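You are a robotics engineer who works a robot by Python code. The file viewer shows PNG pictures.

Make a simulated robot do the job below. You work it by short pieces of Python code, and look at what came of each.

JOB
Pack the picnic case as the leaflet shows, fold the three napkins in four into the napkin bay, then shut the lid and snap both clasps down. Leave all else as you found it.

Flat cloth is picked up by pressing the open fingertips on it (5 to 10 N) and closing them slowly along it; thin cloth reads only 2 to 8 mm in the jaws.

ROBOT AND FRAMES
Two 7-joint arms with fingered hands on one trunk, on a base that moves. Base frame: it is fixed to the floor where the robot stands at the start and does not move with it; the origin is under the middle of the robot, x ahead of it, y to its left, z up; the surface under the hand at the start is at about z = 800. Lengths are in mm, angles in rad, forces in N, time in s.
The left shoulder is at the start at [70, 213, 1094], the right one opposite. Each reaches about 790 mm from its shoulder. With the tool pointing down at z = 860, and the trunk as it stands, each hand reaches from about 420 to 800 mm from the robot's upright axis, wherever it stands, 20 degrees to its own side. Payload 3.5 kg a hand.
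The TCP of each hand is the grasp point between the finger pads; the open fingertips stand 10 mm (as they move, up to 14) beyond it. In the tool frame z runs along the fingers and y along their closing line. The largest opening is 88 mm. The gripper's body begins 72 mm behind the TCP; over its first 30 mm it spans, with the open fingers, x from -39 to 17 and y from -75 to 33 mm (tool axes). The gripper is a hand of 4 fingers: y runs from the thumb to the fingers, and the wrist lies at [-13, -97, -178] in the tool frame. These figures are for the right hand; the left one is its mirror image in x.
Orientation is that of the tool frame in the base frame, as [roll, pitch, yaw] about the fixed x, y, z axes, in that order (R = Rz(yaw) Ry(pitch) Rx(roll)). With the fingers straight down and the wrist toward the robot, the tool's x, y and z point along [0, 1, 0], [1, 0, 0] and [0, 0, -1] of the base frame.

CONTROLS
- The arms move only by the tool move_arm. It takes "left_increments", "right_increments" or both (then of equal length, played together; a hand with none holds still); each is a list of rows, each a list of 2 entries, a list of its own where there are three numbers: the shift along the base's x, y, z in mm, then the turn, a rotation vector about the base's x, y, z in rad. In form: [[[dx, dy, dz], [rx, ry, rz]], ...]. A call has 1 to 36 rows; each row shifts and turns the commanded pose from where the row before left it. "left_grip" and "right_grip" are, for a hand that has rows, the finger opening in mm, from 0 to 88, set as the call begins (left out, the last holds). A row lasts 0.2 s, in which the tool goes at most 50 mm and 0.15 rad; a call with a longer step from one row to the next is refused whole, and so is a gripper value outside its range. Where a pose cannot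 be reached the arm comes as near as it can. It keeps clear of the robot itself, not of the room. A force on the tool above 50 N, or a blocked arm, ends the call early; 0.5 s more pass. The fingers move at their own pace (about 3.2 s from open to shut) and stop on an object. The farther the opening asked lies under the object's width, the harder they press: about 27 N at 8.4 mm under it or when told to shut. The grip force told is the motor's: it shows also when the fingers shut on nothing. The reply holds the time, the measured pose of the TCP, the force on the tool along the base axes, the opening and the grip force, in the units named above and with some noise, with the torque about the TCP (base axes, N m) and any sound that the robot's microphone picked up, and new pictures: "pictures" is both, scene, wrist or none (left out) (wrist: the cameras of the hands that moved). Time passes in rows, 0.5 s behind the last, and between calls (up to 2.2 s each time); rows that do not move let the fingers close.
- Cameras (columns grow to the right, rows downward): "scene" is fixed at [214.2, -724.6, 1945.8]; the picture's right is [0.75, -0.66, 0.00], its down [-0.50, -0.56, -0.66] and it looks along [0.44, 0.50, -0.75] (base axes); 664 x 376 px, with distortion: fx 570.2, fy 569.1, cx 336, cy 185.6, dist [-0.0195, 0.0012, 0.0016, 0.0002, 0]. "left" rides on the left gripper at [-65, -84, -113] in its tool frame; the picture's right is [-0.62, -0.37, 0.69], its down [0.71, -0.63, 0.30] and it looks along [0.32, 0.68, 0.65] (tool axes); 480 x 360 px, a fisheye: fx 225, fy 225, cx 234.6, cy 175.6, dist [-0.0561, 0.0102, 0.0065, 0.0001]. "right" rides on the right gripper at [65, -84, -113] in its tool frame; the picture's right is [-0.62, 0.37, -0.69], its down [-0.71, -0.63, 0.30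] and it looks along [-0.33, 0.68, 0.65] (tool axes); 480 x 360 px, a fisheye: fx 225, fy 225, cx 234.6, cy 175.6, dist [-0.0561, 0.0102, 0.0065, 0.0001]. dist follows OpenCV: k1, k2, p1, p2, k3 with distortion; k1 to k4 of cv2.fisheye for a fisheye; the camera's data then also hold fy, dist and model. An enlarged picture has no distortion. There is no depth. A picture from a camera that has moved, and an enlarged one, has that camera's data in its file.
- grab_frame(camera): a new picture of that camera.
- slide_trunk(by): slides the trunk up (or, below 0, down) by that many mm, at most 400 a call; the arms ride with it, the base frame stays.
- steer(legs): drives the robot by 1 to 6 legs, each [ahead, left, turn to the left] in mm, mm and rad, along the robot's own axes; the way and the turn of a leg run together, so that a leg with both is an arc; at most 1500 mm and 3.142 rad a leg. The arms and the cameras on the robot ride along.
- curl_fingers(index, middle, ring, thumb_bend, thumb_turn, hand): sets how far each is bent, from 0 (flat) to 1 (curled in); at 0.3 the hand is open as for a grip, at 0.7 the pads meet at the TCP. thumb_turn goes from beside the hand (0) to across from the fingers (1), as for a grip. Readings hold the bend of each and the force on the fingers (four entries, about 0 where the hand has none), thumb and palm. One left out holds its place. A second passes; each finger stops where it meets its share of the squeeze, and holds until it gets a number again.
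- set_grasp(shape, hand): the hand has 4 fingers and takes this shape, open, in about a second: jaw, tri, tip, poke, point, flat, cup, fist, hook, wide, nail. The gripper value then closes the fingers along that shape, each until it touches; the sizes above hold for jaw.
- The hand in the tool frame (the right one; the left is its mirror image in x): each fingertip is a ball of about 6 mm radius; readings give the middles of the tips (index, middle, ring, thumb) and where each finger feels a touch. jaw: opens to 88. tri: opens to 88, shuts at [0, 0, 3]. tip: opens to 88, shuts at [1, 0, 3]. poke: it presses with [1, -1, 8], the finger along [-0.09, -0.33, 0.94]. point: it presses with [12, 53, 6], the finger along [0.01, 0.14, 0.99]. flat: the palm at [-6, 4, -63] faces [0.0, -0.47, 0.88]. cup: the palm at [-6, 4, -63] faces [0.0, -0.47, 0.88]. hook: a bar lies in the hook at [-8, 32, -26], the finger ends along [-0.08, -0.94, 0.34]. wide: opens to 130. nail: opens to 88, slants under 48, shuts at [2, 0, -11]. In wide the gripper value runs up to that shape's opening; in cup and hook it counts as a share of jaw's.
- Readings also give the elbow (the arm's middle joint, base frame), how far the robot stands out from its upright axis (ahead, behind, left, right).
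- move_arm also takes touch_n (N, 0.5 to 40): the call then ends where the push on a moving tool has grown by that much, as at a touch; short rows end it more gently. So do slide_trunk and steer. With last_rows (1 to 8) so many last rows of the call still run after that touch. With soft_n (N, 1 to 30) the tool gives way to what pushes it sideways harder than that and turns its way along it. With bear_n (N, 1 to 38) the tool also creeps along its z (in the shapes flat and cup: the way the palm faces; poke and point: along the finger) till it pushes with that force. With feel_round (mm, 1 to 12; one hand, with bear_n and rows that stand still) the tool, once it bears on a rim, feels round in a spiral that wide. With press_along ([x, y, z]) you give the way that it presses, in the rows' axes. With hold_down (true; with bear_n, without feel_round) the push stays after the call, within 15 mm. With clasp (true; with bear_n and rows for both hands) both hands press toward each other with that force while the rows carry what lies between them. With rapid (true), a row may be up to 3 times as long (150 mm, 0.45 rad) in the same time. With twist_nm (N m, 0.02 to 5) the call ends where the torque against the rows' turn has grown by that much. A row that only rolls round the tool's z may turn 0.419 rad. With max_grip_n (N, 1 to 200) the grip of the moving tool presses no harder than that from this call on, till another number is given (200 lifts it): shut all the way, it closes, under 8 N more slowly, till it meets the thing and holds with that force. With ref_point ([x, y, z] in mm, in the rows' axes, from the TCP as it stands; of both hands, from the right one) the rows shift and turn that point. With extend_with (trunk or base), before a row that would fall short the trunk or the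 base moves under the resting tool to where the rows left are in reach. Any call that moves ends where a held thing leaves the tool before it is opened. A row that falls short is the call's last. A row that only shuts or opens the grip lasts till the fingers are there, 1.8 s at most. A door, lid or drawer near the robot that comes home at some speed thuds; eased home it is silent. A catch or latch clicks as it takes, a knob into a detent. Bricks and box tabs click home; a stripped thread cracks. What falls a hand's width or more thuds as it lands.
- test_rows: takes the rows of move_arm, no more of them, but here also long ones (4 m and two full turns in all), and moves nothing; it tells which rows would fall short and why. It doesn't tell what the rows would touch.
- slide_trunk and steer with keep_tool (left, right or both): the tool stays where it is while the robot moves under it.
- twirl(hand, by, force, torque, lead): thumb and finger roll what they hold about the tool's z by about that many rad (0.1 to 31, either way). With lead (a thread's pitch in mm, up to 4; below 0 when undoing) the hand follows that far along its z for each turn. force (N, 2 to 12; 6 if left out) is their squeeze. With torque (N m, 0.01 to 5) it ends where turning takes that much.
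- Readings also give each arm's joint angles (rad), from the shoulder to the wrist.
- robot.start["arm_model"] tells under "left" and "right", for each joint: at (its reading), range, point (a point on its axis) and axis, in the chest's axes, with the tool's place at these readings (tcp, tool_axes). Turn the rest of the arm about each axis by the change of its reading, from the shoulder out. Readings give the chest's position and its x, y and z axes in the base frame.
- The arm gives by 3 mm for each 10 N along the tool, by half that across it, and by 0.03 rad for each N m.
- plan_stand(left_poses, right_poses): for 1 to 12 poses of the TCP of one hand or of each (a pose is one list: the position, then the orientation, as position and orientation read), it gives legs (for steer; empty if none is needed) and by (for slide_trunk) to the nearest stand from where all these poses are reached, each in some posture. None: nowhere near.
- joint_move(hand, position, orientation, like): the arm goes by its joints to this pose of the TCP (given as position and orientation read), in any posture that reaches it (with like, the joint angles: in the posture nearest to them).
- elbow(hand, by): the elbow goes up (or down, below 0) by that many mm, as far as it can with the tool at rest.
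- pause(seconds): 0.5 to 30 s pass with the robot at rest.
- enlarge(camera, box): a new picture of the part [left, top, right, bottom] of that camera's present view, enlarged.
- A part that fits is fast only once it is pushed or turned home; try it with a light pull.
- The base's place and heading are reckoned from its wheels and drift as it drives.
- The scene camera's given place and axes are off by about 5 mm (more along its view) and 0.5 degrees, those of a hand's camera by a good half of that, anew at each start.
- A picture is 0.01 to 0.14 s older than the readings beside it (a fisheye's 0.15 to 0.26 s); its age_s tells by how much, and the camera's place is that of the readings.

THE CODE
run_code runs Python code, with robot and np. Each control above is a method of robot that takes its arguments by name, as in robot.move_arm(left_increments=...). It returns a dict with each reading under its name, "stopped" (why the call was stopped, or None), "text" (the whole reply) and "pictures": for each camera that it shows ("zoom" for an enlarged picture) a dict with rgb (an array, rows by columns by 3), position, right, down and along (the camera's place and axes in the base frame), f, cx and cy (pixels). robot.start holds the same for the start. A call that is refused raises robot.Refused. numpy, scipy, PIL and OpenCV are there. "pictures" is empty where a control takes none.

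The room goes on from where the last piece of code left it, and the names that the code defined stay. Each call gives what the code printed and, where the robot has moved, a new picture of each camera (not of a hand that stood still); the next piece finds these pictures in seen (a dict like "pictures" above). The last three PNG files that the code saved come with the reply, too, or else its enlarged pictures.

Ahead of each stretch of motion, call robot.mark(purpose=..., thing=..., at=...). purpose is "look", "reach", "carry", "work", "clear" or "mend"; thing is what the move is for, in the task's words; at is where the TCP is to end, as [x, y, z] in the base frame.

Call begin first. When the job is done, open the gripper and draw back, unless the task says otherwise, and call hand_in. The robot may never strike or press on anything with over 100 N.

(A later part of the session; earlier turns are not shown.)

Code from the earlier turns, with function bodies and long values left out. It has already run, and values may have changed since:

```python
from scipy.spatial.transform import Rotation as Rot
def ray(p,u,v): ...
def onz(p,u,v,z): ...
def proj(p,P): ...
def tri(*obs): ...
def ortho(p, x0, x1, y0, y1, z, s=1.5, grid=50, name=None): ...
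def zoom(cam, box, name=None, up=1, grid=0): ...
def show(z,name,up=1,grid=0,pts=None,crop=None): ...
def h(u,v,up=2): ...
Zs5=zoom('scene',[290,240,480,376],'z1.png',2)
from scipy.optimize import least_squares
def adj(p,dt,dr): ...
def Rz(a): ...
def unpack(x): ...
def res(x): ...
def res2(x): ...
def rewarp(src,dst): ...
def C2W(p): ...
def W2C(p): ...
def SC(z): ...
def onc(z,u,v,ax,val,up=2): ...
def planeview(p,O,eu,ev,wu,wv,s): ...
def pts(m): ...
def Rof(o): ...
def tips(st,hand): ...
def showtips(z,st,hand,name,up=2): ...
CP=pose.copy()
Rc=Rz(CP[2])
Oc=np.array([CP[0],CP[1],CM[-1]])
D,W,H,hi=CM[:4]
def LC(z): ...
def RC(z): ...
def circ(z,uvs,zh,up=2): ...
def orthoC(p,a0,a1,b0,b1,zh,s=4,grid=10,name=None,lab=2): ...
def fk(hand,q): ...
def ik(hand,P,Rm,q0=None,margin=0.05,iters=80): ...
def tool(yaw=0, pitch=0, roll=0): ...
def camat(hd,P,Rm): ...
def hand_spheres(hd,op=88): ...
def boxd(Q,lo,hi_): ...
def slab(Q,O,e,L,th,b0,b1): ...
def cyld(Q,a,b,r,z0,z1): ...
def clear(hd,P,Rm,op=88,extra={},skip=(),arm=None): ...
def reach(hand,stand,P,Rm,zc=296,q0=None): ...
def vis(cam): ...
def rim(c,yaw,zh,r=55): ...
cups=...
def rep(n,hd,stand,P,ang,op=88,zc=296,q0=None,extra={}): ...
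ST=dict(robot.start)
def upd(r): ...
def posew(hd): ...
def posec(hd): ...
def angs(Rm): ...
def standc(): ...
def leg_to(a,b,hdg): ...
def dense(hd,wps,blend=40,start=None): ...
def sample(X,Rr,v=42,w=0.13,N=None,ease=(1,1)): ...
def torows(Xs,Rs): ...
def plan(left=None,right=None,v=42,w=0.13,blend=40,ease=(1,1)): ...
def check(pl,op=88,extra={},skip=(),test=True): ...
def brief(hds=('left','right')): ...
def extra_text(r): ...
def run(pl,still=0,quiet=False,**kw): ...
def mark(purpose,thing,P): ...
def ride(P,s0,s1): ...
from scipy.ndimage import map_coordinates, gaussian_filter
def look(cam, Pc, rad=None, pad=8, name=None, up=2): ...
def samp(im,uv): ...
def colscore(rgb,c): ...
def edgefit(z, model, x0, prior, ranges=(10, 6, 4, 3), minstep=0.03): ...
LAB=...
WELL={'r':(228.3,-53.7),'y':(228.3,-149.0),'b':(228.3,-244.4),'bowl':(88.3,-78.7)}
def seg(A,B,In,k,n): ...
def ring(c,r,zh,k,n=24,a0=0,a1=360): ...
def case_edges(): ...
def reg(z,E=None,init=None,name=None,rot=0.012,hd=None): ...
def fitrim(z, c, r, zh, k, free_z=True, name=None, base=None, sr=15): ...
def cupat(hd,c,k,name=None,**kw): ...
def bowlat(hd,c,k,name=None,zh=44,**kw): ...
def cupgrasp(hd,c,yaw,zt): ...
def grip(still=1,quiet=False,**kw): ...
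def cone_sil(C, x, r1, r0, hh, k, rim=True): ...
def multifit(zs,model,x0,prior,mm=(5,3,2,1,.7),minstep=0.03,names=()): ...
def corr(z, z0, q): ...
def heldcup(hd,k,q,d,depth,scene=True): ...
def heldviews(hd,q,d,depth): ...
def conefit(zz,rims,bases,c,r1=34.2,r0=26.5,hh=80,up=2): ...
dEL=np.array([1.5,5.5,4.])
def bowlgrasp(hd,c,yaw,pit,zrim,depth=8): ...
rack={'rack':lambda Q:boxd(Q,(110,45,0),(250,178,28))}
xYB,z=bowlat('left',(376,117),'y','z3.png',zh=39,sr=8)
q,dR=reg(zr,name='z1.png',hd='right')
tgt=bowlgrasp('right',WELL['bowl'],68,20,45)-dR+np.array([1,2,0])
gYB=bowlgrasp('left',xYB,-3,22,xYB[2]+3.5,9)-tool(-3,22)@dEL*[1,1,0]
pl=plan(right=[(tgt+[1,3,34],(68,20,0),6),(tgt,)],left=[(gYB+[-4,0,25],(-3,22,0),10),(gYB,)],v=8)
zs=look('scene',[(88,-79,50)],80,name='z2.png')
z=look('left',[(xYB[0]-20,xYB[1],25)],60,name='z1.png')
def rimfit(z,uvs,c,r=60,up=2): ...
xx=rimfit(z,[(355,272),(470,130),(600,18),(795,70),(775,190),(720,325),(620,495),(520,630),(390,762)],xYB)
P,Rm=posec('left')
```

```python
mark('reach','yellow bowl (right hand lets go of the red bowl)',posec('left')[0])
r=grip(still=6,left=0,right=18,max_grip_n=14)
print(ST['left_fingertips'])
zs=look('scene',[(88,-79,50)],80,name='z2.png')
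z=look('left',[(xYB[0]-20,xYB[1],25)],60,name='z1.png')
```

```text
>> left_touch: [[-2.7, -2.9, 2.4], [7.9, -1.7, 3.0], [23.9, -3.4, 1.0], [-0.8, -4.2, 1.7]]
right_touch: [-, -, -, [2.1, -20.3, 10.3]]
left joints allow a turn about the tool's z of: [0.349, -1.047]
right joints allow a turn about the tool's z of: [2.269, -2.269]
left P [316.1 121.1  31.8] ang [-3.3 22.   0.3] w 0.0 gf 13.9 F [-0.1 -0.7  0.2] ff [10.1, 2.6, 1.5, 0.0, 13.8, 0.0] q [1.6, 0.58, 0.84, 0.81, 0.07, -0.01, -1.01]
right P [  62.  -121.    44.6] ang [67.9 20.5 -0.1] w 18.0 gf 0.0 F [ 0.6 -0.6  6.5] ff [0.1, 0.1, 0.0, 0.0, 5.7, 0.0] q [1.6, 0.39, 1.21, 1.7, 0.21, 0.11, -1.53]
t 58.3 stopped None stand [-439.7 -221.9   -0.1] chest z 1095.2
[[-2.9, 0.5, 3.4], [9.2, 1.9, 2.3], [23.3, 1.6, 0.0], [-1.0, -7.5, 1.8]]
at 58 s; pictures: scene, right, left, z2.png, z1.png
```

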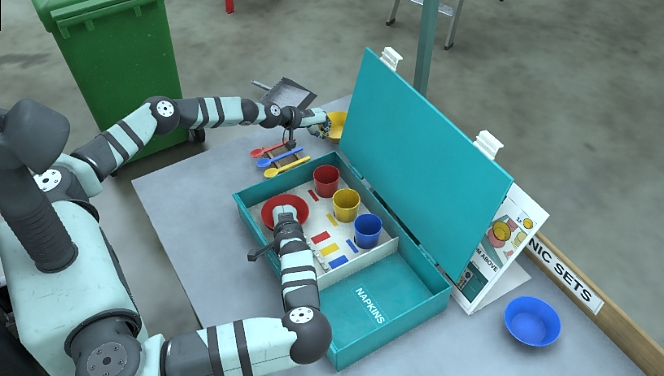

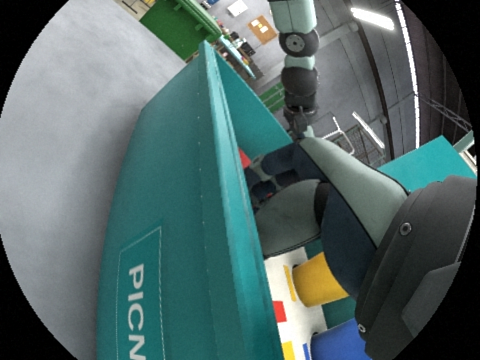

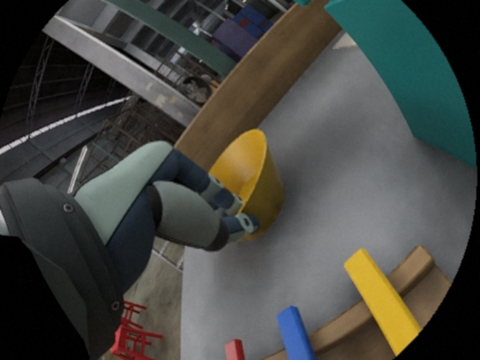

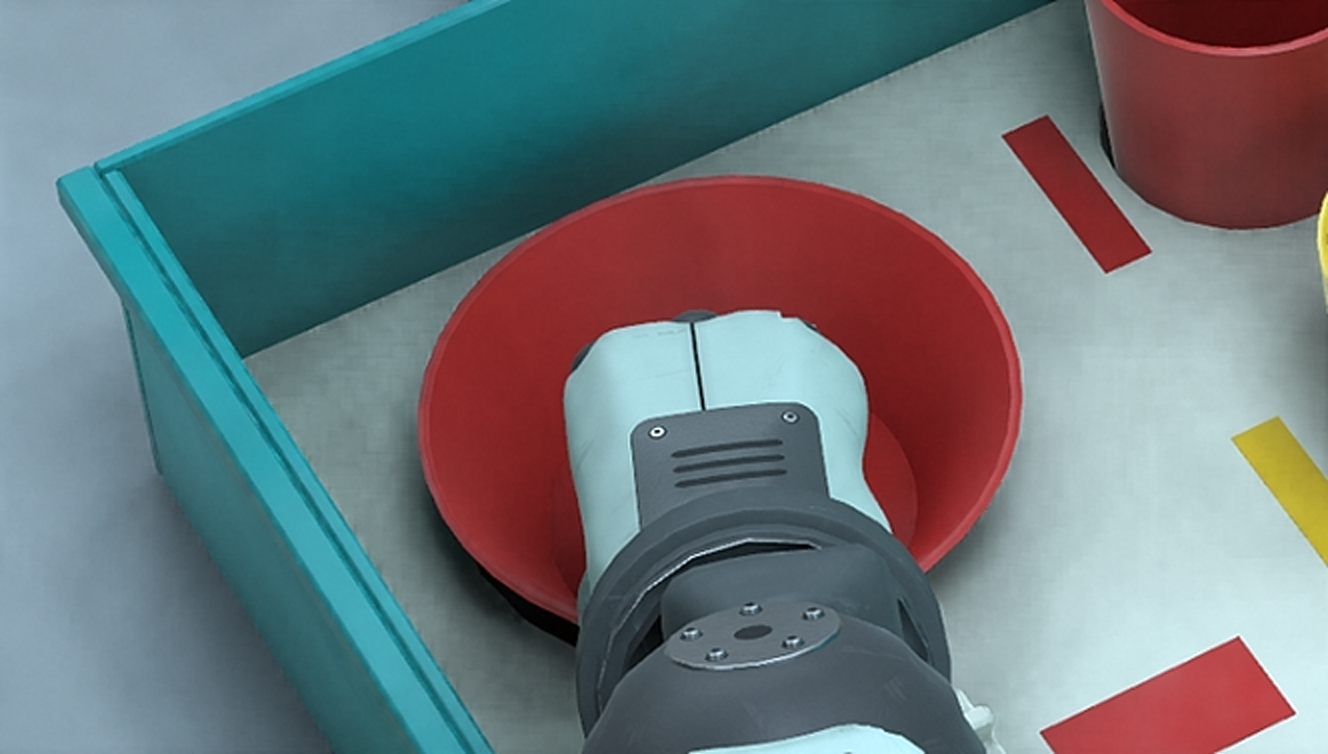

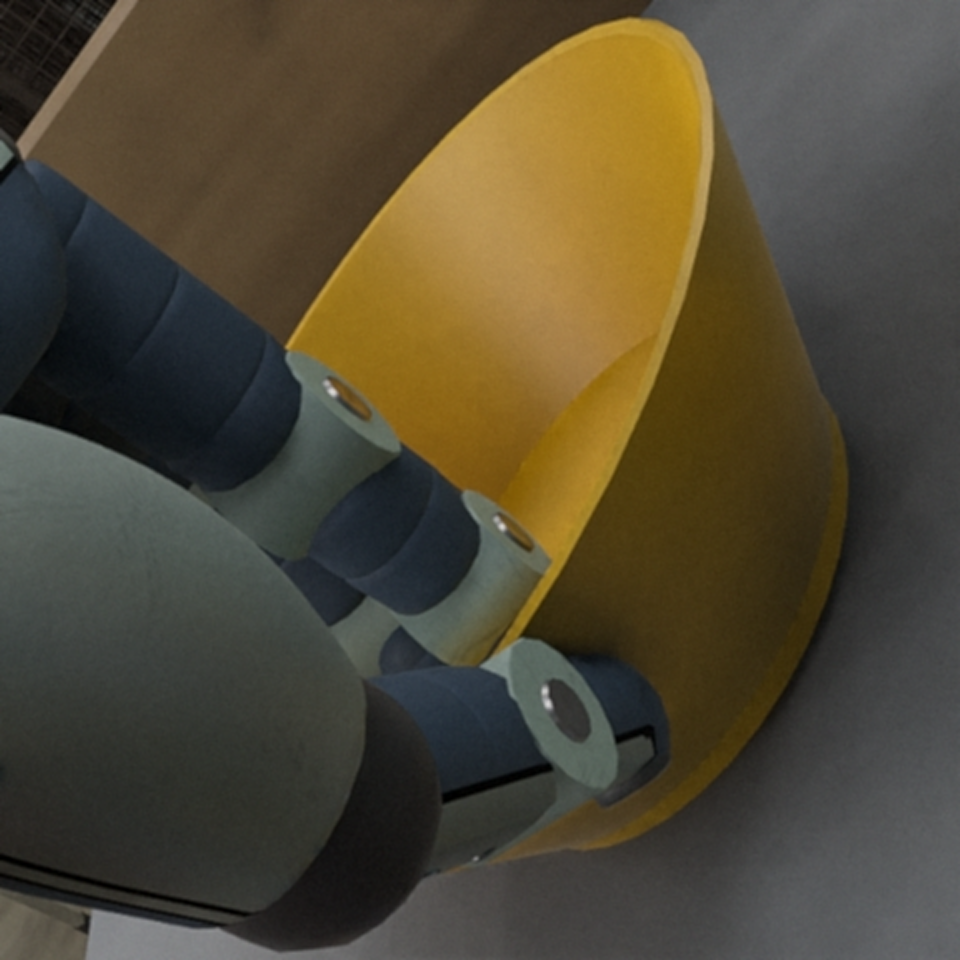

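```python
SB=(-415,-365,10)
PL,_=posec('left'); PR,RmR=posec('right')
pl_=ride((70,-105,190),SB,standc()); pr_=ride((215,-635,165),SB,standc()); print(pl_,pr_)
pl=plan(left=[(PL+[-10,0,120],None,60),(pl_,(35,20,0))],right=[(PR+[-3,-6,35],None,15),(PR+[0,-25,130],(60,18,0),50),(pr_,(-15,22,0))],v=40)
check(pl,op=20,extra={**cups,**rack})
```

```text
[ 83.3 -51.  190. ] [ 133.2 -598.2  165. ]
left rows 16 ikerr 0 [2.39, 0.11, 0.85, 2.0, 1.42, 0.2, 0.73] {'table': (31, 0, 1), 'rack': (35, 1, 1), 'leftw': (45, 23, 1), 'cupR': (73, 23, 1)}
right rows 16 ikerr 0 [2.04, 1.23, 1.17, 1.91, 0.87, 0.63, -0.84] {'front': (22, 2, 1), 'table': (51, 0, 1), 'rightw': (58, 0, 12), 'leftw': (87, 5, 1)}
every row is in reach
left fingertips at the last pose, as now bent (base frame): [[713.0, 78.0, 985.0], [708.0, 88.0, 986.0], [702.0, 100.0, 988.0], [704.0, 75.0, 983.0]]
right fingertips at the last pose, as now bent (base frame): [[677.0, -470.0, 961.0], [669.0, -483.0, 962.0], [664.0, -495.0, 965.0], [647.0, -463.0, 950.0]]
at 58 s; pictures: scene
```

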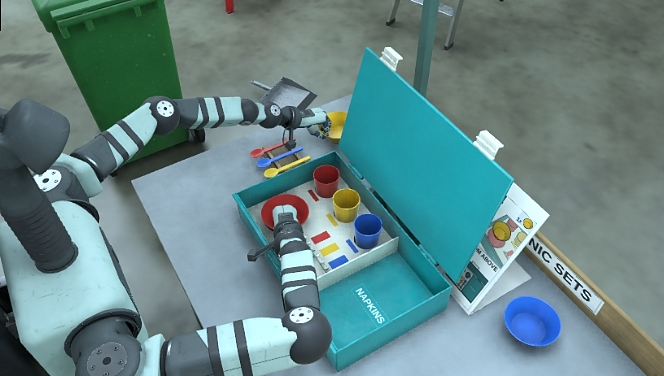

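```python
pl=plan(left=[(PL+[-10,0,125],None,60),((170,85,185),(15,21,0),70),(pl_,(35,20,0))],right=[(PR+[-3,-6,35],None,15),(PR+[0,-25,130],(60,18,0),50),(pr_,(-15,22,0))],v=40)
mark('carry','yellow bowl',(70,-105,190))
r=run(pl)
r=upd(robot.steer(legs=[leg_to(*SB)])); extra_text(r); brief()
Zc=look('scene',[(0,0,50),(290,0,50),(290,-490,50),(0,-490,50)],pad=0,name='z1.png')
```

```text
>> left_touch: [[-7.2, -1.0, 3.0], [9.2, -1.7, 2.3], [23.9, -0.7, 0.1], [-0.4, -3.9, 2.7]]
left joints allow a turn about the tool's z of: [3.84, -0.873]
right joints allow a turn about the tool's z of: [4.014, -4.014]
left P [ 82.1 -52.6 190.7] ang [35.1 20.2 -0.2] w 0.0 gf 14.3 F [-0.1 -0.3 -0.6] ff [12.9, 1.1, 3.1, 0.0, 15.4, 0.0] q [2.47, 0.04, 0.79, 2.04, 1.33, 0.16, 0.78]
right P [ 133.1 -599.9  160.7] ang [-14.9  21.9  -0.2] w 15.8 gf 0.0 F [-0.4  0.4 -0.7] ff [0.0, 0.0, 0.0, 0.0, 0.1, 0.0] q [2.06, 1.25, 1.16, 1.94, 0.87, 0.64, -0.84]
t 62.1 stopped None stand [-439.8 -221.9   -0.1] chest z 1095.5
>> left_touch: [[-4.6, -0.1, 3.2], [9.1, -2.2, 2.4], [23.0, -1.0, -1.4], [-0.3, -3.0, 2.6]]
left P [  71.  -108.2  190.5] ang [45.4 20.1 -0.2] w 0.0 gf 14.2 F [-0.1 -0.3 -0.7] ff [10.4, 1.5, 2.4, 0.1, 13.0, 0.1] q [2.46, 0.04, 0.79, 2.03, 1.33, 0.15, 0.78]
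right P [ 214.4 -638.   160.2] ang [-5.  21.8 -0.1] w 15.8 gf 0.1 F [-0.3 -0.1 -0.4] ff [0.0, 0.0, 0.1, 0.0, 0.0, 0.0] q [2.06, 1.25, 1.16, 1.94, 0.87, 0.64, -0.84]
t 64.1 stopped None stand [-416.2 -363.5   10. ] chest z 1095.5
at 64 s; pictures: scene, right, left, z1.png
```

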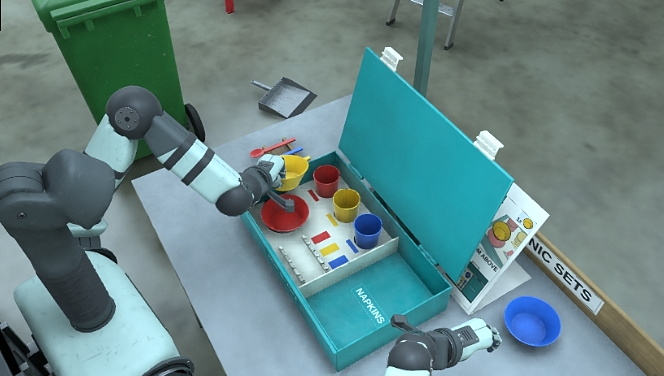

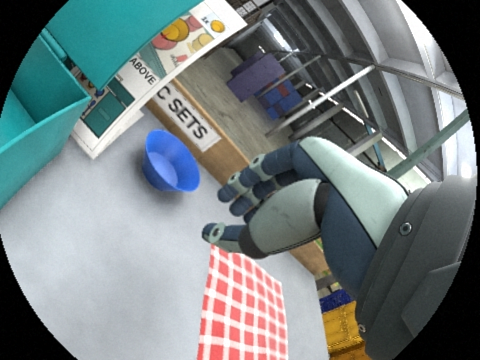

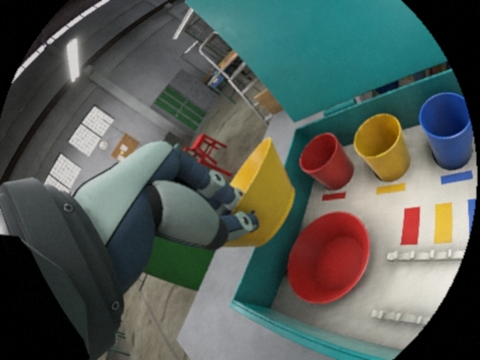

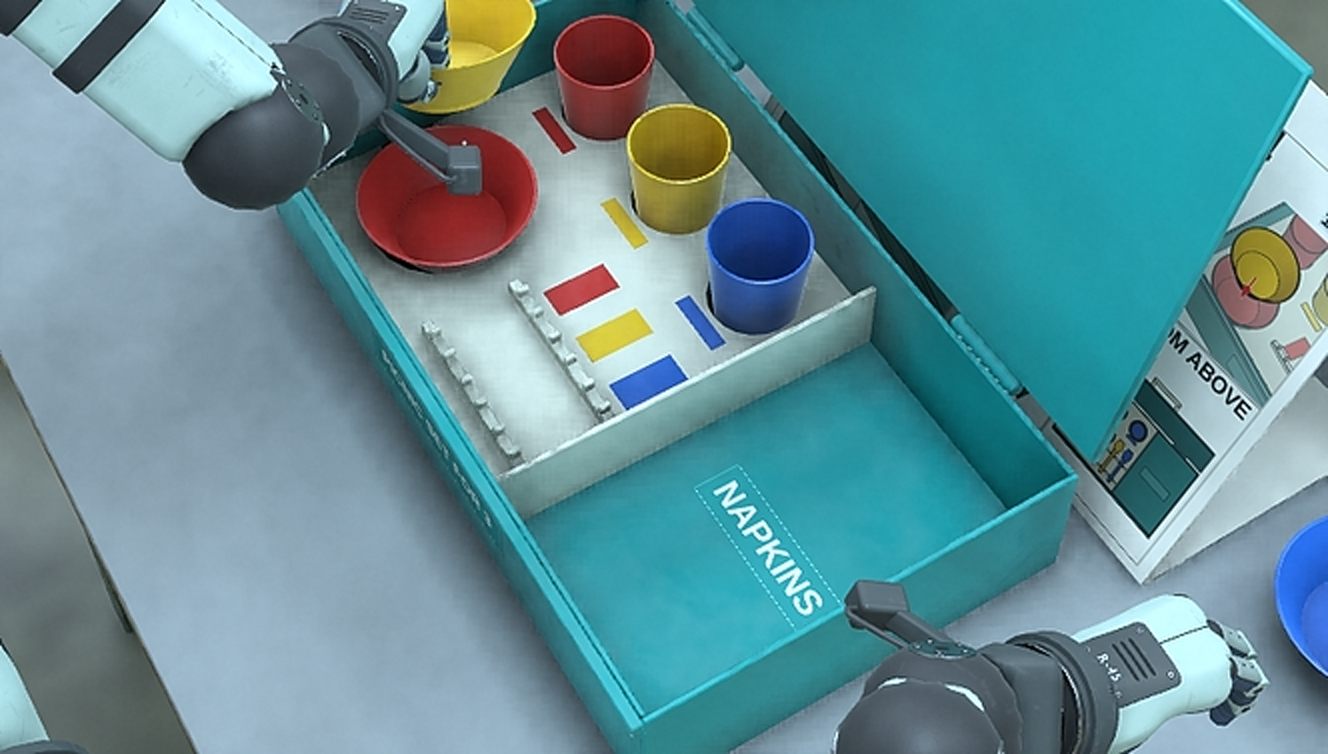

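```python
def recase(z,apply=True,name=None,extra=True):
    global Oc,Rc,CP
    E=[e for e in case_edges() if e[3] in 'ryb']
    if extra: E+=seg((0,-W,0),(D,-W,0),(0,1,0),'t',20)+seg((0,-120,0),(0,-W,0),(1,0,0),'t',20)
    Pm=np.array([e[0] for e in E]); Tn=np.array([e[1] for e in E]); In=np.array([e[2] for e in E]); keys=[e[3] for e in E]; c0=np.array([140,-240,0])
    def model(x):
        M=Rz(x[2]); return z,C2W((Pm-c0)@M.T+c0+[x[0],x[1],0]),Tn@M.T@Rc.T,In@M.T@Rc.T,keys
    x,info=edgefit(z,model,[0,0,0],[20,20,.05],ranges=(9,6,4,3,2))
    if name: show(z,name,2,pts=model(x)[1])
    print('case moved',x[:2],round(np.degrees(x[2]),2),info)
    if apply:
        M=Rz(x[2]); Oc=C2W(-c0@M.T+c0+[x[0],x[1],0]); Rc=Rc@M; CP=np.array([Oc[0],Oc[1],CP[2]+x[2]])
    return x
Oc0,Rc0=Oc.copy(),Rc.copy()
def T2C(p): return W2C(np.asarray(p,float)@Rc0.T+Oc0)
recase(SC(Zs5),False); recase(Zc,True,'z1.png')
zl=look('left',[(30,-30,27),(200,-30,27),(200,-280,27),(40,-280,27)],pad=0)
q,dL=reg(zl,name='z2.png',hd='left')
zs=look('scene',[(88,-79,50),(100,-70,180)],65,name='z3.png')
xBB,z=bowlat('right',T2C([408,-627,0])[:2],'b',zh=43,sr=8)
```

```text
case moved [-0. -0.] -0.09 {'n': 91, 'of': 160, 'med': 0.25}
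case moved [ 0.1 -5.1] -0.29 {'n': 155, 'of': 160, 'med': 0.25}
left true-told at TCP [ 4.  -6.9  2.1] rot deg [-1.1, -1.81, -0.57] {'n': 147, 'of': 210, 'med': 0.46}
fit [ 410.3 -617.9   49.1] {'n': 65, 'of': 92, 'med': 0.53}
at 64 s; pictures: z1.png, z2.png, z3.png
```

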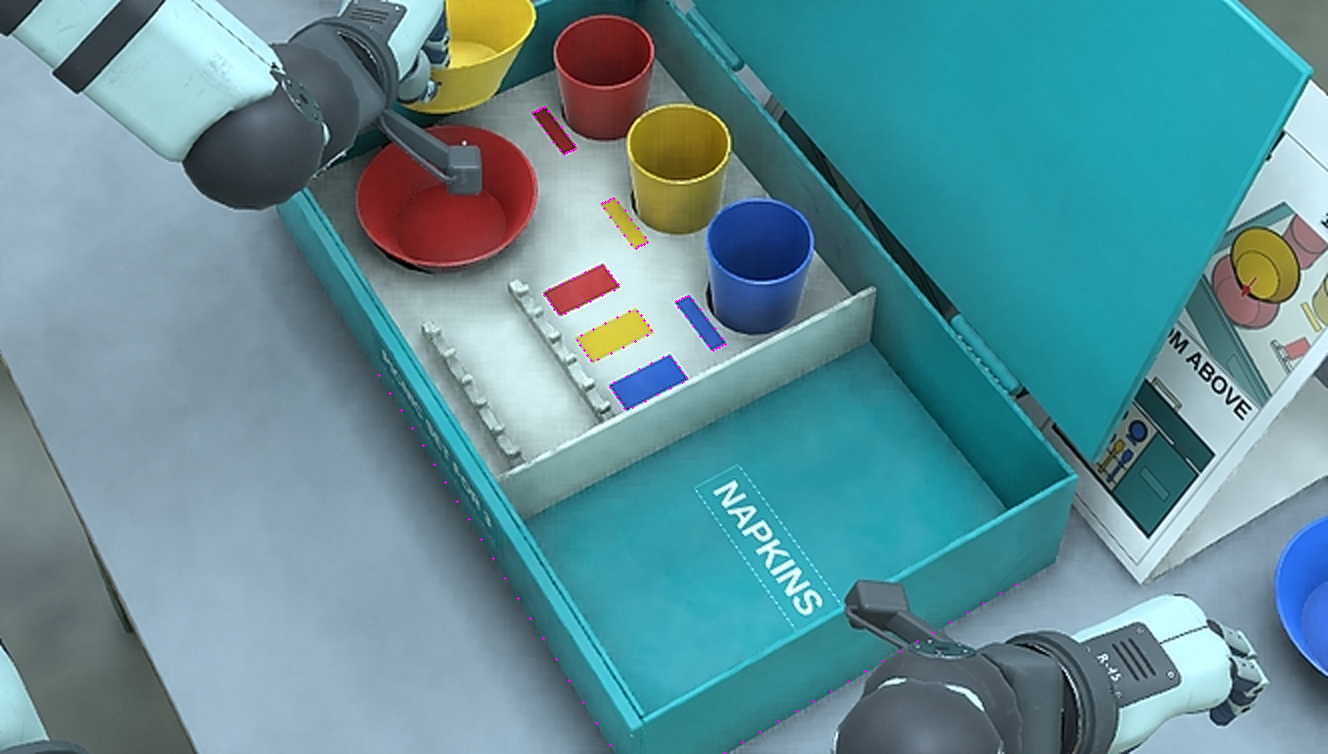

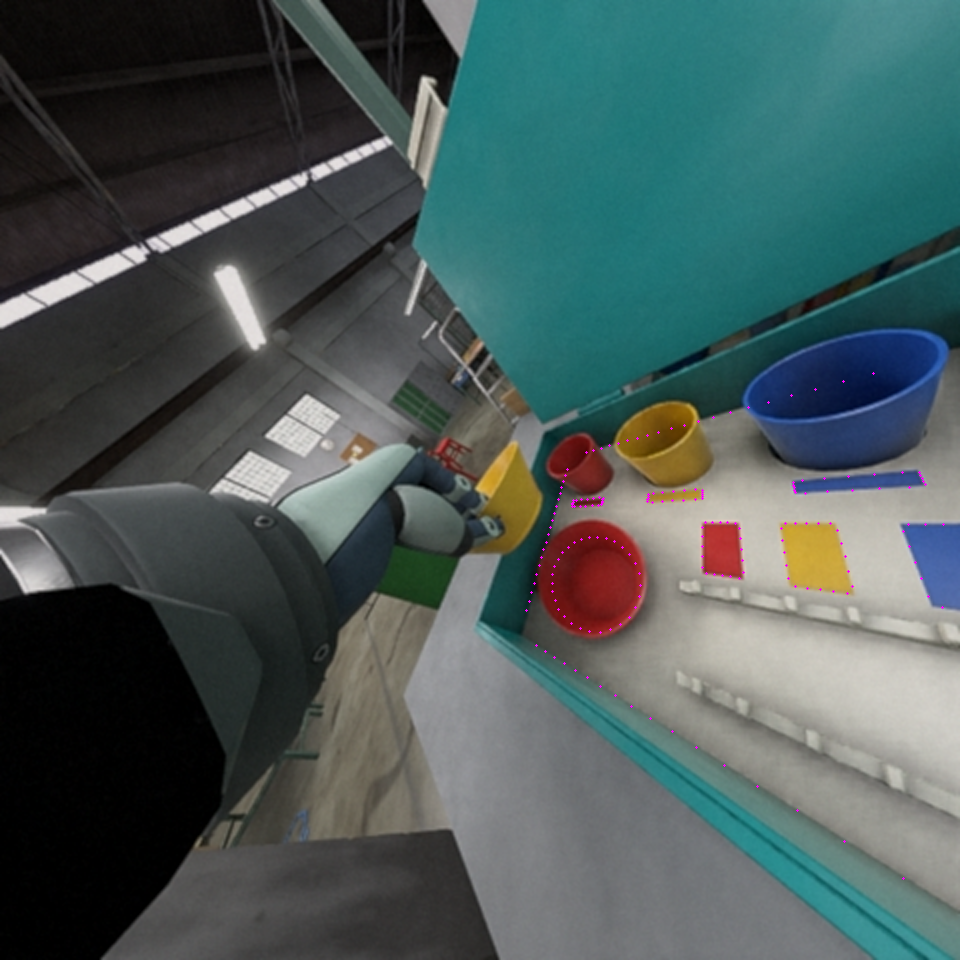

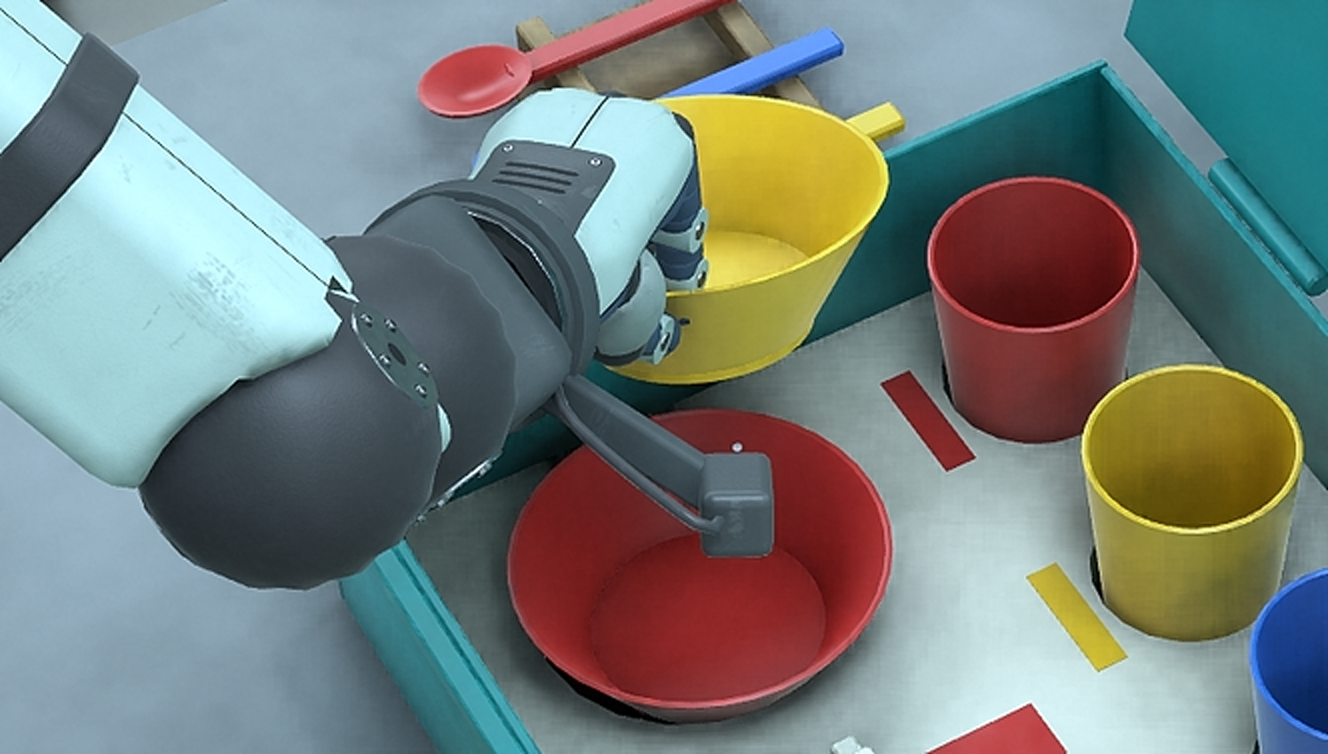

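```python
zlq=corr(zl,None,q)
xr=conefit([zs,zlq],[[(507,570),(530,500),(585,445),(710,408),(820,435),(875,490),(893,560),(860,635),(790,685),(690,706),(600,690),(540,645)],[(539,578),(594,521),(647,580),(597,637),(556,538),(632,540),(631,620),(556,618)]],[[],[]],np.array([88,-79,3.]),r1=60,r0=39.5,hh=42)
for zh in(5,8,11): print(zh,circ(zs,[(590,628),(620,572),(790,560),(827,615),(790,675),(620,680)],zh))
z2=corr(look('left',[posec('left')[0]+[35,35,-15]],62,name='z1.png'),None,q)
z3=corr(look('left',[(90,-75,35)],65,name='z2.png'),None,q)
```

```text
base [ 92.6 -80.    2.7] tilt [-0.1  0.3] top [ 92.8 -79.9  44.7] res [ 0.3 -0.1  0.8  1.7  1.1 -0.2  0.1  0.1 -0.4 -0.6 -0.2 -0.8 -2.  -2.5  1.3  2.3 -4.5 -1.3  2.3 -2.1]
5 (array([ 95. , -74.3]), np.float64(72.6), 1.8)
8 (array([ 94.1, -76.5]), np.float64(72.4), 1.8)
11 (array([ 93.1, -78.8]), np.float64(72.2), 1.8)
at 64 s; pictures: z1.png, z2.png
```

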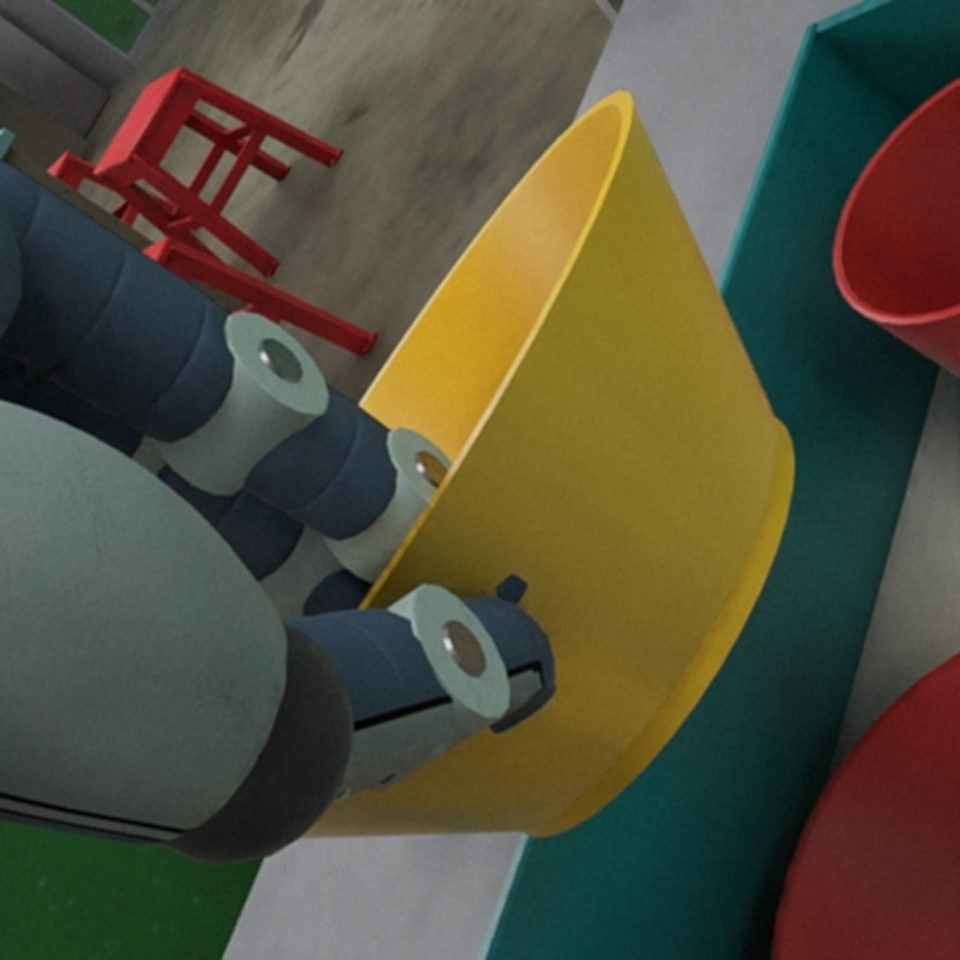

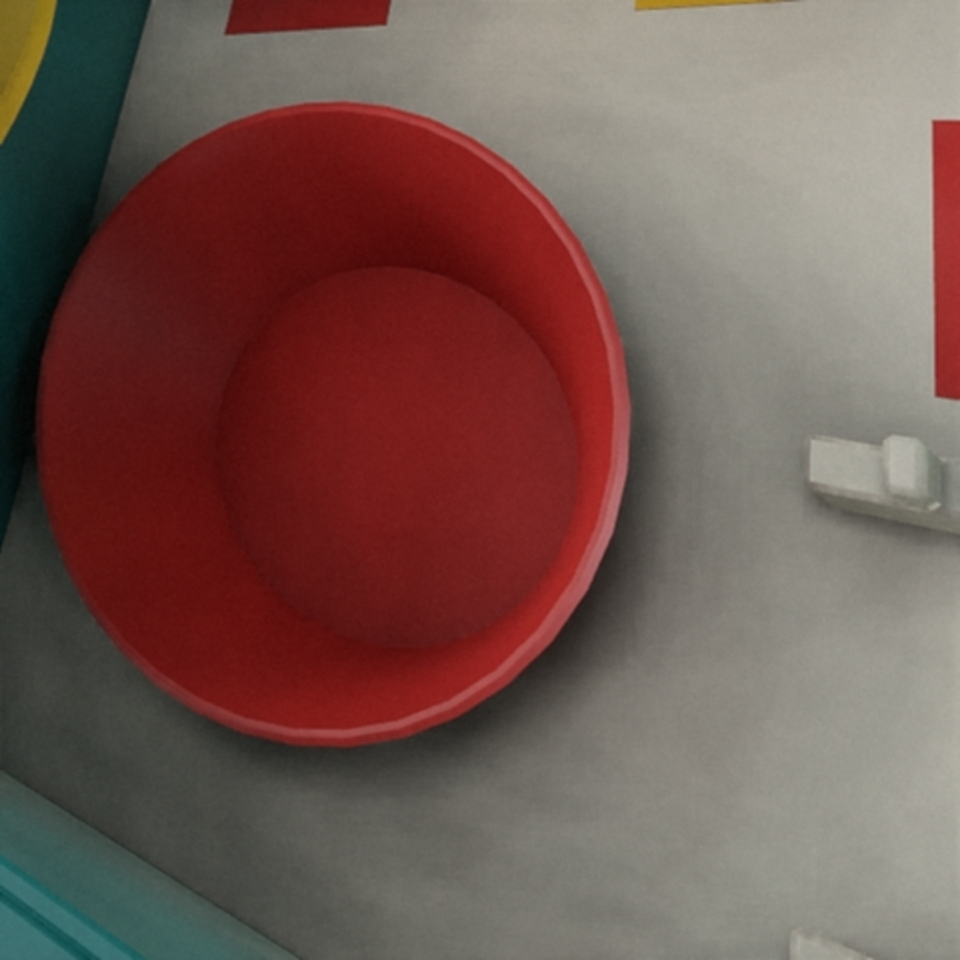

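```python
def edges2():
    E=[]
    for k,a0,a1,b0,b1 in LAB:
        E+=seg((a0,b0,hi),(a1,b0,hi),(0,1,0),k,6)+seg((a0,b1,hi),(a1,b1,hi),(0,-1,0),k,6)+seg((a0,b0,hi),(a0,b1,hi),(1,0,0),k,6)+seg((a1,b0,hi),(a1,b1,hi),(-1,0,0),k,6)
    E+=seg((3,-3,hi),(D-3,-3,hi),(0,1,0),'t',24)+seg((3,-3,hi),(3,-296,hi),(-1,0,0),'t',24)+seg((D-3,-3,hi),(D-3,-296,hi),(1,0,0),'t',24)
    return E
def gather(z,Pm,Tn,In,keys,rg,minstep,im):
    hh,ww=im.shape[:2]; uv=proj(z,Pm); tn=proj(z,Pm+Tn*.5)-uv; n=np.stack([-tn[:,1],tn[:,0]],1); n/=np.linalg.norm(n,axis=1)[:,None]+1e-9
    n*=np.sign(((proj(z,Pm+In*.5)-uv)*n).sum(1))[:,None]
    ss=np.arange(-rg-2,rg+2.01,.25); C=samp(im,np.clip(uv[:,None]+ss[None,:,None]*n[:,None],-10,1000))
    sc=np.stack([colscore(C[i],k) for i,k in enumerate(keys)]); g=sc[:,16:]-sc[:,:-16]; j=g.argmax(1)
    ok=(g.max(1)>minstep)&(j>0)&(j<g.shape[1]-1)&(uv.min(1)>3)&(uv[:,0]<ww-4)&(uv[:,1]<hh-4)&((Pm-z['position'])@z['along']>10)
    return uv+ss[8:-8][j][:,None]*n,n,ok
def reg2(hd,zs_,init=(0,0,0),E=None,names=(),mm=(7,4,2.5,1.5,1,.7),rot=.012,quiet=False):
    E=edges2() if E is None else E
    Pm=C2W([e[0] for e in E]); Tn=np.array([e[1] for e in E])@Rc.T; In=np.array([e[2] for e in E])@Rc.T; keys=[e[3] for e in E]
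    ims=[np.stack([gaussian_filter(z['rgb'][...,k].astype(float),0.8) for k in range(3)],-1) for z in zs_]
    x0=np.r_[Rc@np.array(init,float),0,0,0]; x=x0.copy(); pr=np.array([8,8,8,rot,rot,rot])
    for m_ in mm:
        T=[]
        for z,im in zip(zs_,ims):
            w=adj(z,x[:3],x[3:]); uv=proj(w,Pm); dep=(Pm-w['position'])@w['along']; ins=(uv.min(1)>0)&(uv.max(1)<480)&(dep>10)
            if not ins.any(): T.append(None); continue
            ppm=np.median(z['f']/dep[ins]*np.linalg.norm(Pm[ins]-w['position'],axis=1)/dep[ins])
            T.append(gather(w,Pm,Tn,In,keys,max(2,round(m_*ppm)),.04,im)+(ppm,))
        def rr(x): return np.r_[np.concatenate([((proj(adj(z,x[:3],x[3:]),Pm)-t_[0])*t_[1]).sum(1)[t_[2]]/t_[3]/.25 for z,t_ in zip(zs_,T) if t_]),(x-x0)/pr]
        s_=least_squares(rr,x,loss='cauchy',x_scale=pr); x=s_.x
    e=s_.fun[:-6]*.25; q=adj(zs_[0],x[:3],x[3:]); P=posew(hd)[0]
    d=(q['position']+Rot.from_rotvec(x[3:]).apply(P-zs_[0]['position'])-P)@Rc
    for z,nm in zip(zs_,names): show(adj(z,x[:3],x[3:]),nm,2,pts=Pm)
    print(hd,'true-told at TCP',d,'rot',np.round(np.degrees(x[3:]@Rc),2).tolist(),'n',int((np.abs(e)<.4).sum()),'/',len(e),'med',round(float(np.median(np.abs(e))),2))
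    return q,d
zz=[look('left',[(110,-170,27),(195,-125,27),(195,-265,27),(110,-278,27)],pad=4),look('left',[(180,-30,27),(200,-170,27),(150,-3,27),(260,-3,27)],pad=4),look('left',[(3,-3,27),(100,-3,27),(3,-150,27)],pad=4),look('left',[(3,-130,27),(3,-260,27)],pad=4)]
q,dL=reg2('left',zz,dL,names=('z1.png','z2.png','z3.png'))
z2=corr(z2,None,q); z3=corr(z3,None,q)
xr=conefit([zs,z3],[[(507,570),(530,500),(585,445),(710,408),(820,435),(875,490),(893,560),(860,635),(790,685),(690,706),(600,690),(540,645)],[(37,420),(90,240),(200,137),(340,102),(490,150),(590,260),(631,410),(600,565),(480,700),(340,747),(200,715),(75,585)]],[[],[]],np.array([88,-79,3.]),r1=60,r0=39.5,hh=42)
P,Rm=posec('left')
xy=conefit([zs,z2],[[(660,99),(740,95),(840,120),(889,180),(860,225),(800,268),(700,293)],[(360,403),(460,262),(560,135),(625,91),(600,195),(530,345),(450,470),(365,605)]],[[(620,370),(690,384),(760,368),(805,338)],[(794,470),(760,590),(680,725),(600,808),(545,837)]],P+[45,35,-40],r1=60,r0=39.5,hh=42)
print(P+dL,P+dL+Rm@dEL)
```

```text
left true-told at TCP [ 6.4 -9.5  4.3] rot [-0.24, -1.11, -0.53] n 167 / 259 med 0.3
base [ 91.3 -82.7   7.5] tilt [0.1 0.2] top [ 91.5 -82.8  49.5] res [-0.1 -1.  -0.5  0.3  0.2 -0.6  0.1  0.4 -0.  -0.3  0.1 -0.8 -0.1  0.3  0.  -0.3 -0.5 -0.3  0.   0.1 -0.1  0.3  0.4  0.1]
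base [100.6 -77.1 149. ] tilt [-15.8   6.1] top [104.9 -65.7 189.2] res [-0.8 -0.2 -0.4  1.3 -0.4  1.5  0.5 -4.1 -0.1 -0.6 -1.8  0.2 -2.6  0.9 -0.2 -1.3  1.6 -1.3  0.4 -1.2  0.6  0.6 -1.2 -3.3]
[  76.6 -113.   194.8] [  80.1 -107.3  192.9]
at 64 s; pictures: z1.png, z2.png, z3.png
```

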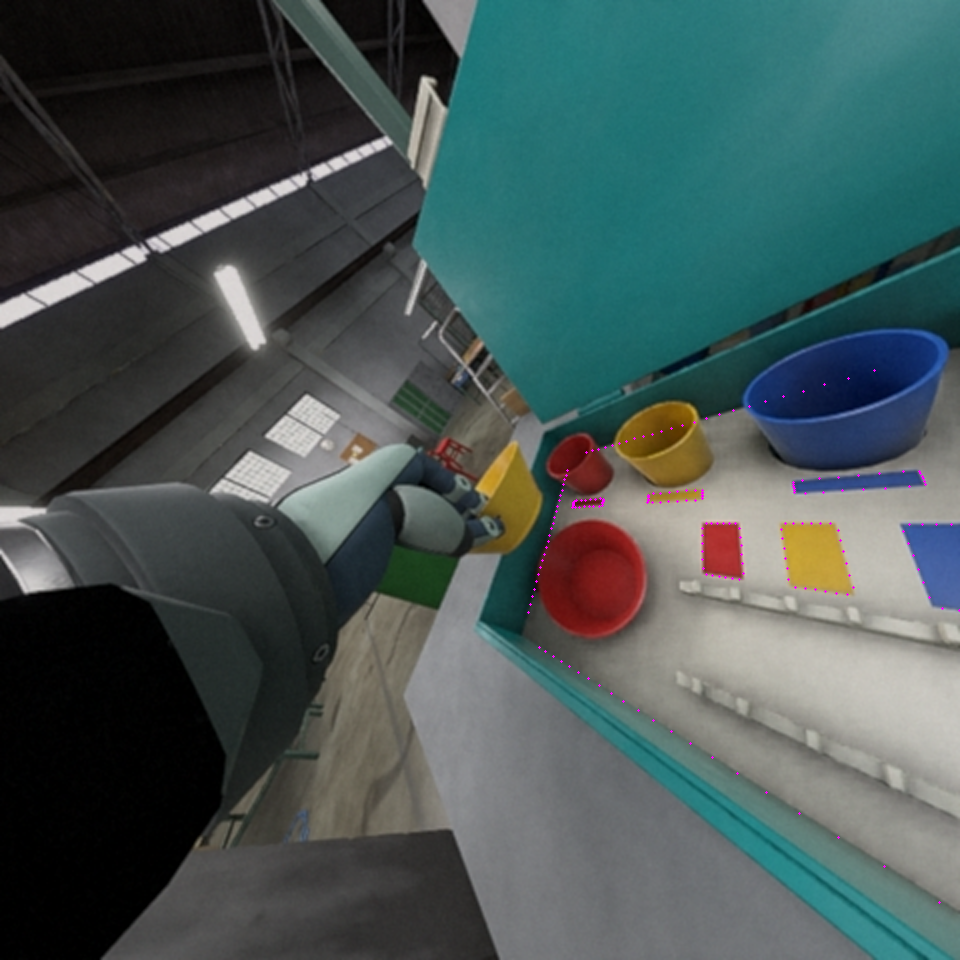

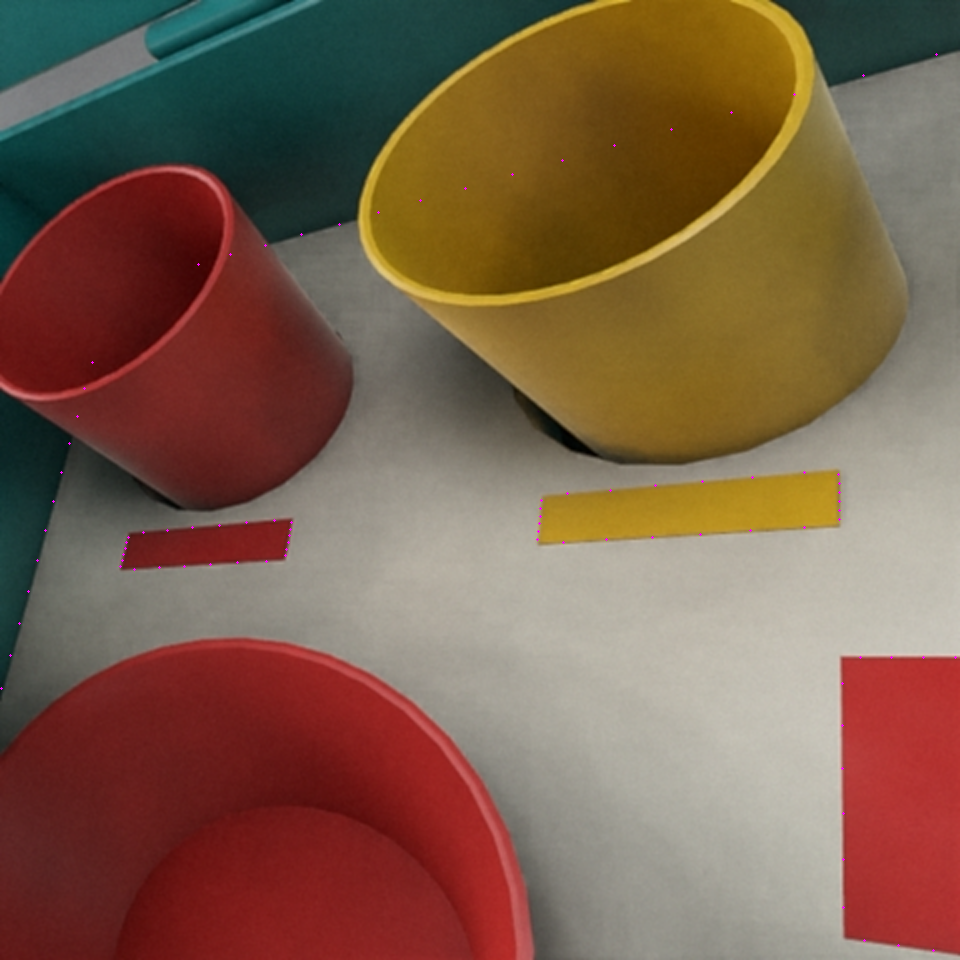

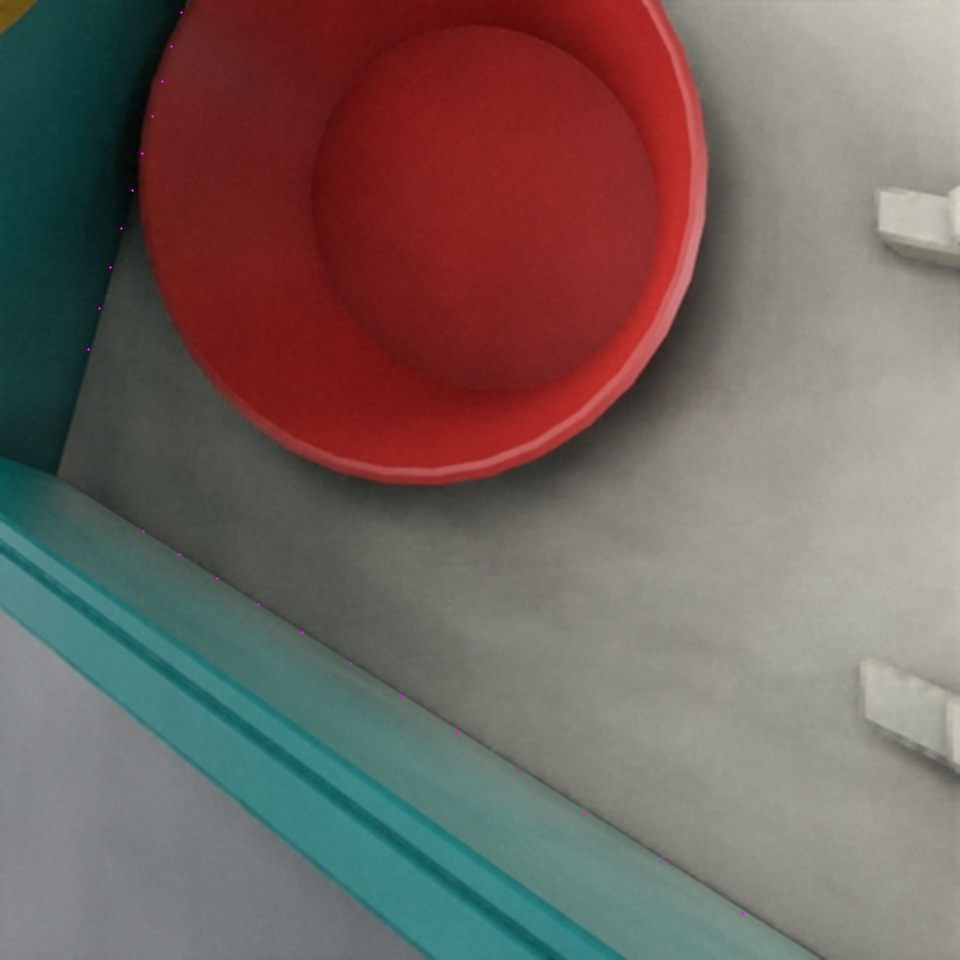

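```python
dtot=dL+Rm@dEL
tgt=np.array([76.3,-132.5,66])-dtot
gBB=bowlgrasp('right',xBB,-8,24,47)
pl=plan(left=[(tgt+[0,0,62],(58,24,0),25),(tgt+[0,0,24],)],right=[(gBB+[-12,0,85],(-8,24,0),30),(gBB+[-4,0,48],)],v=30)
check(pl,op=10,extra=cups)
check(plan(left=[(tgt,(58,24,0))],right=[(gBB,(-8,24,0))]),op=20,extra=cups)
```

```text
left rows 7 ikerr 0 [2.14, -0.31, 0.64, 1.78, 1.41, 0.05, 1.13] {'front': (25, 2, 7), 'table': (74, 0, 7), 'div': (79, 23, 7), 'leftw': (89, 13, 7)}
right rows 7 ikerr 0 [1.72, 0.78, 1.09, 1.21, 0.45, 0.49, -0.93] {'rightw': (50, 23, 7), 'lid': (58, 23, 7), 'back': (59, 23, 7), 'leaf': (64, 4, 7)}
every row is in reach
left fingertips at the last pose, as now bent (base frame): [[686.0, 2.0, 883.0], [676.0, 11.0, 884.0], [664.0, 19.0, 886.0], [676.0, -2.0, 880.0]]
right fingertips at the last pose, as now bent (base frame): [[890.0, -520.0, 888.0], [884.0, -534.0, 889.0], [880.0, -546.0, 892.0], [861.0, -516.0, 876.0]]
left rows 6 ikerr 0 [2.07, -0.33, 0.62, 1.74, 1.42, 0.09, 1.16] {'front': (15, 20, 6), 'table': (48, 0, 6), 'div': (56, 23, 6), 'leftw': (83, 13, 4)}
right rows 6 ikerr 0 [1.61, 0.73, 1.06, 1.12, 0.33, 0.49, -0.94] {'rightw': (18, 23, 6), 'table': (24, 0, 6), 'back': (33, 23, 6), 'lid': (44, 23, 6)}
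every row is in reach
left fingertips at the last pose, as now bent (base frame): [[686.0, 3.0, 858.0], [676.0, 11.0, 859.0], [664.0, 19.0, 862.0], [676.0, -2.0, 856.0]]
right fingertips at the last pose, as now bent (base frame): [[894.0, -521.0, 840.0], [888.0, -535.0, 841.0], [883.0, -547.0, 844.0], [865.0, -517.0, 828.0]]
at 64 s; pictures: scene
```

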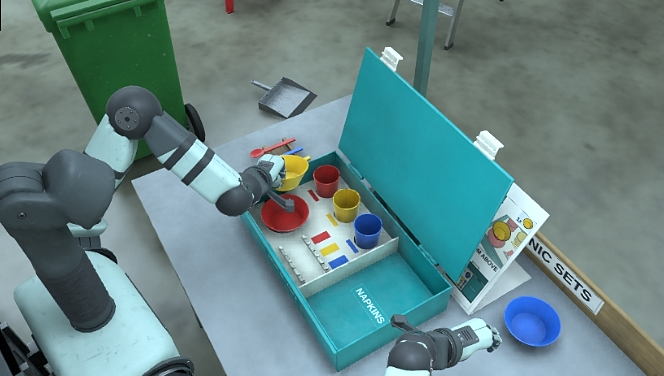

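```python
gBB=bowlgrasp('right',xBB,-14,24,47)
pl=plan(left=[(tgt+[0,0,62],(58,24,0),25),(tgt+[0,0,24],)],right=[(gBB+[-12,0,85],(-14,24,0),30),(gBB+[-4,0,48],)],v=26)
mark('carry','yellow bowl (right hand reaches for the blue bowl)',tgt)
r=run(pl,right_grip=34)
xBB,z=bowlat('right',xBB[:2],'b','z1.png',zh=47,sr=6)
zs=look('scene',[(90,-80,70)],75,name='z2.png')
z2=look('left',[(85,-80,55)],72,name='z3.png')
```

```text
>> left_touch: [[-7.6, 0.8, 3.3], [9.0, -1.3, 3.3], [23.3, -0.8, -1.4], [0.3, -2.7, 2.9]]
left joints allow a turn about the tool's z of: [3.84, 0.0]
right joints allow a turn about the tool's z of: [1.222, -1.571]
left P [  66.8 -126.7   86.8] ang [58.  24.1  0.2] w 0.0 gf 14.3 F [-0.  -0.4 -0.4] ff [12.1, 1.9, 3.1, 0.1, 14.7, 0.0] q [2.18, -0.33, 0.63, 1.83, 1.38, 0.04, 1.17]
right P [ 354.1 -600.1   87.5] ang [-13.8  24.1  -0.2] w 30.7 gf 0.0 F [-0.4  0.6 -0.1] ff [0.1, 0.0, 0.1, 0.1, 0.0, 0.0] q [1.75, 0.74, 1.08, 1.24, 0.58, 0.61, -0.78]
t 66.9 stopped None stand [-415.7 -361.4   10.3] chest z 1095.3
fit [ 411.2 -619.2   47.9] {'n': 46, 'of': 92, 'med': 0.5}
at 67 s; pictures: scene, right, left, z1.png, z2.png, z3.png
```

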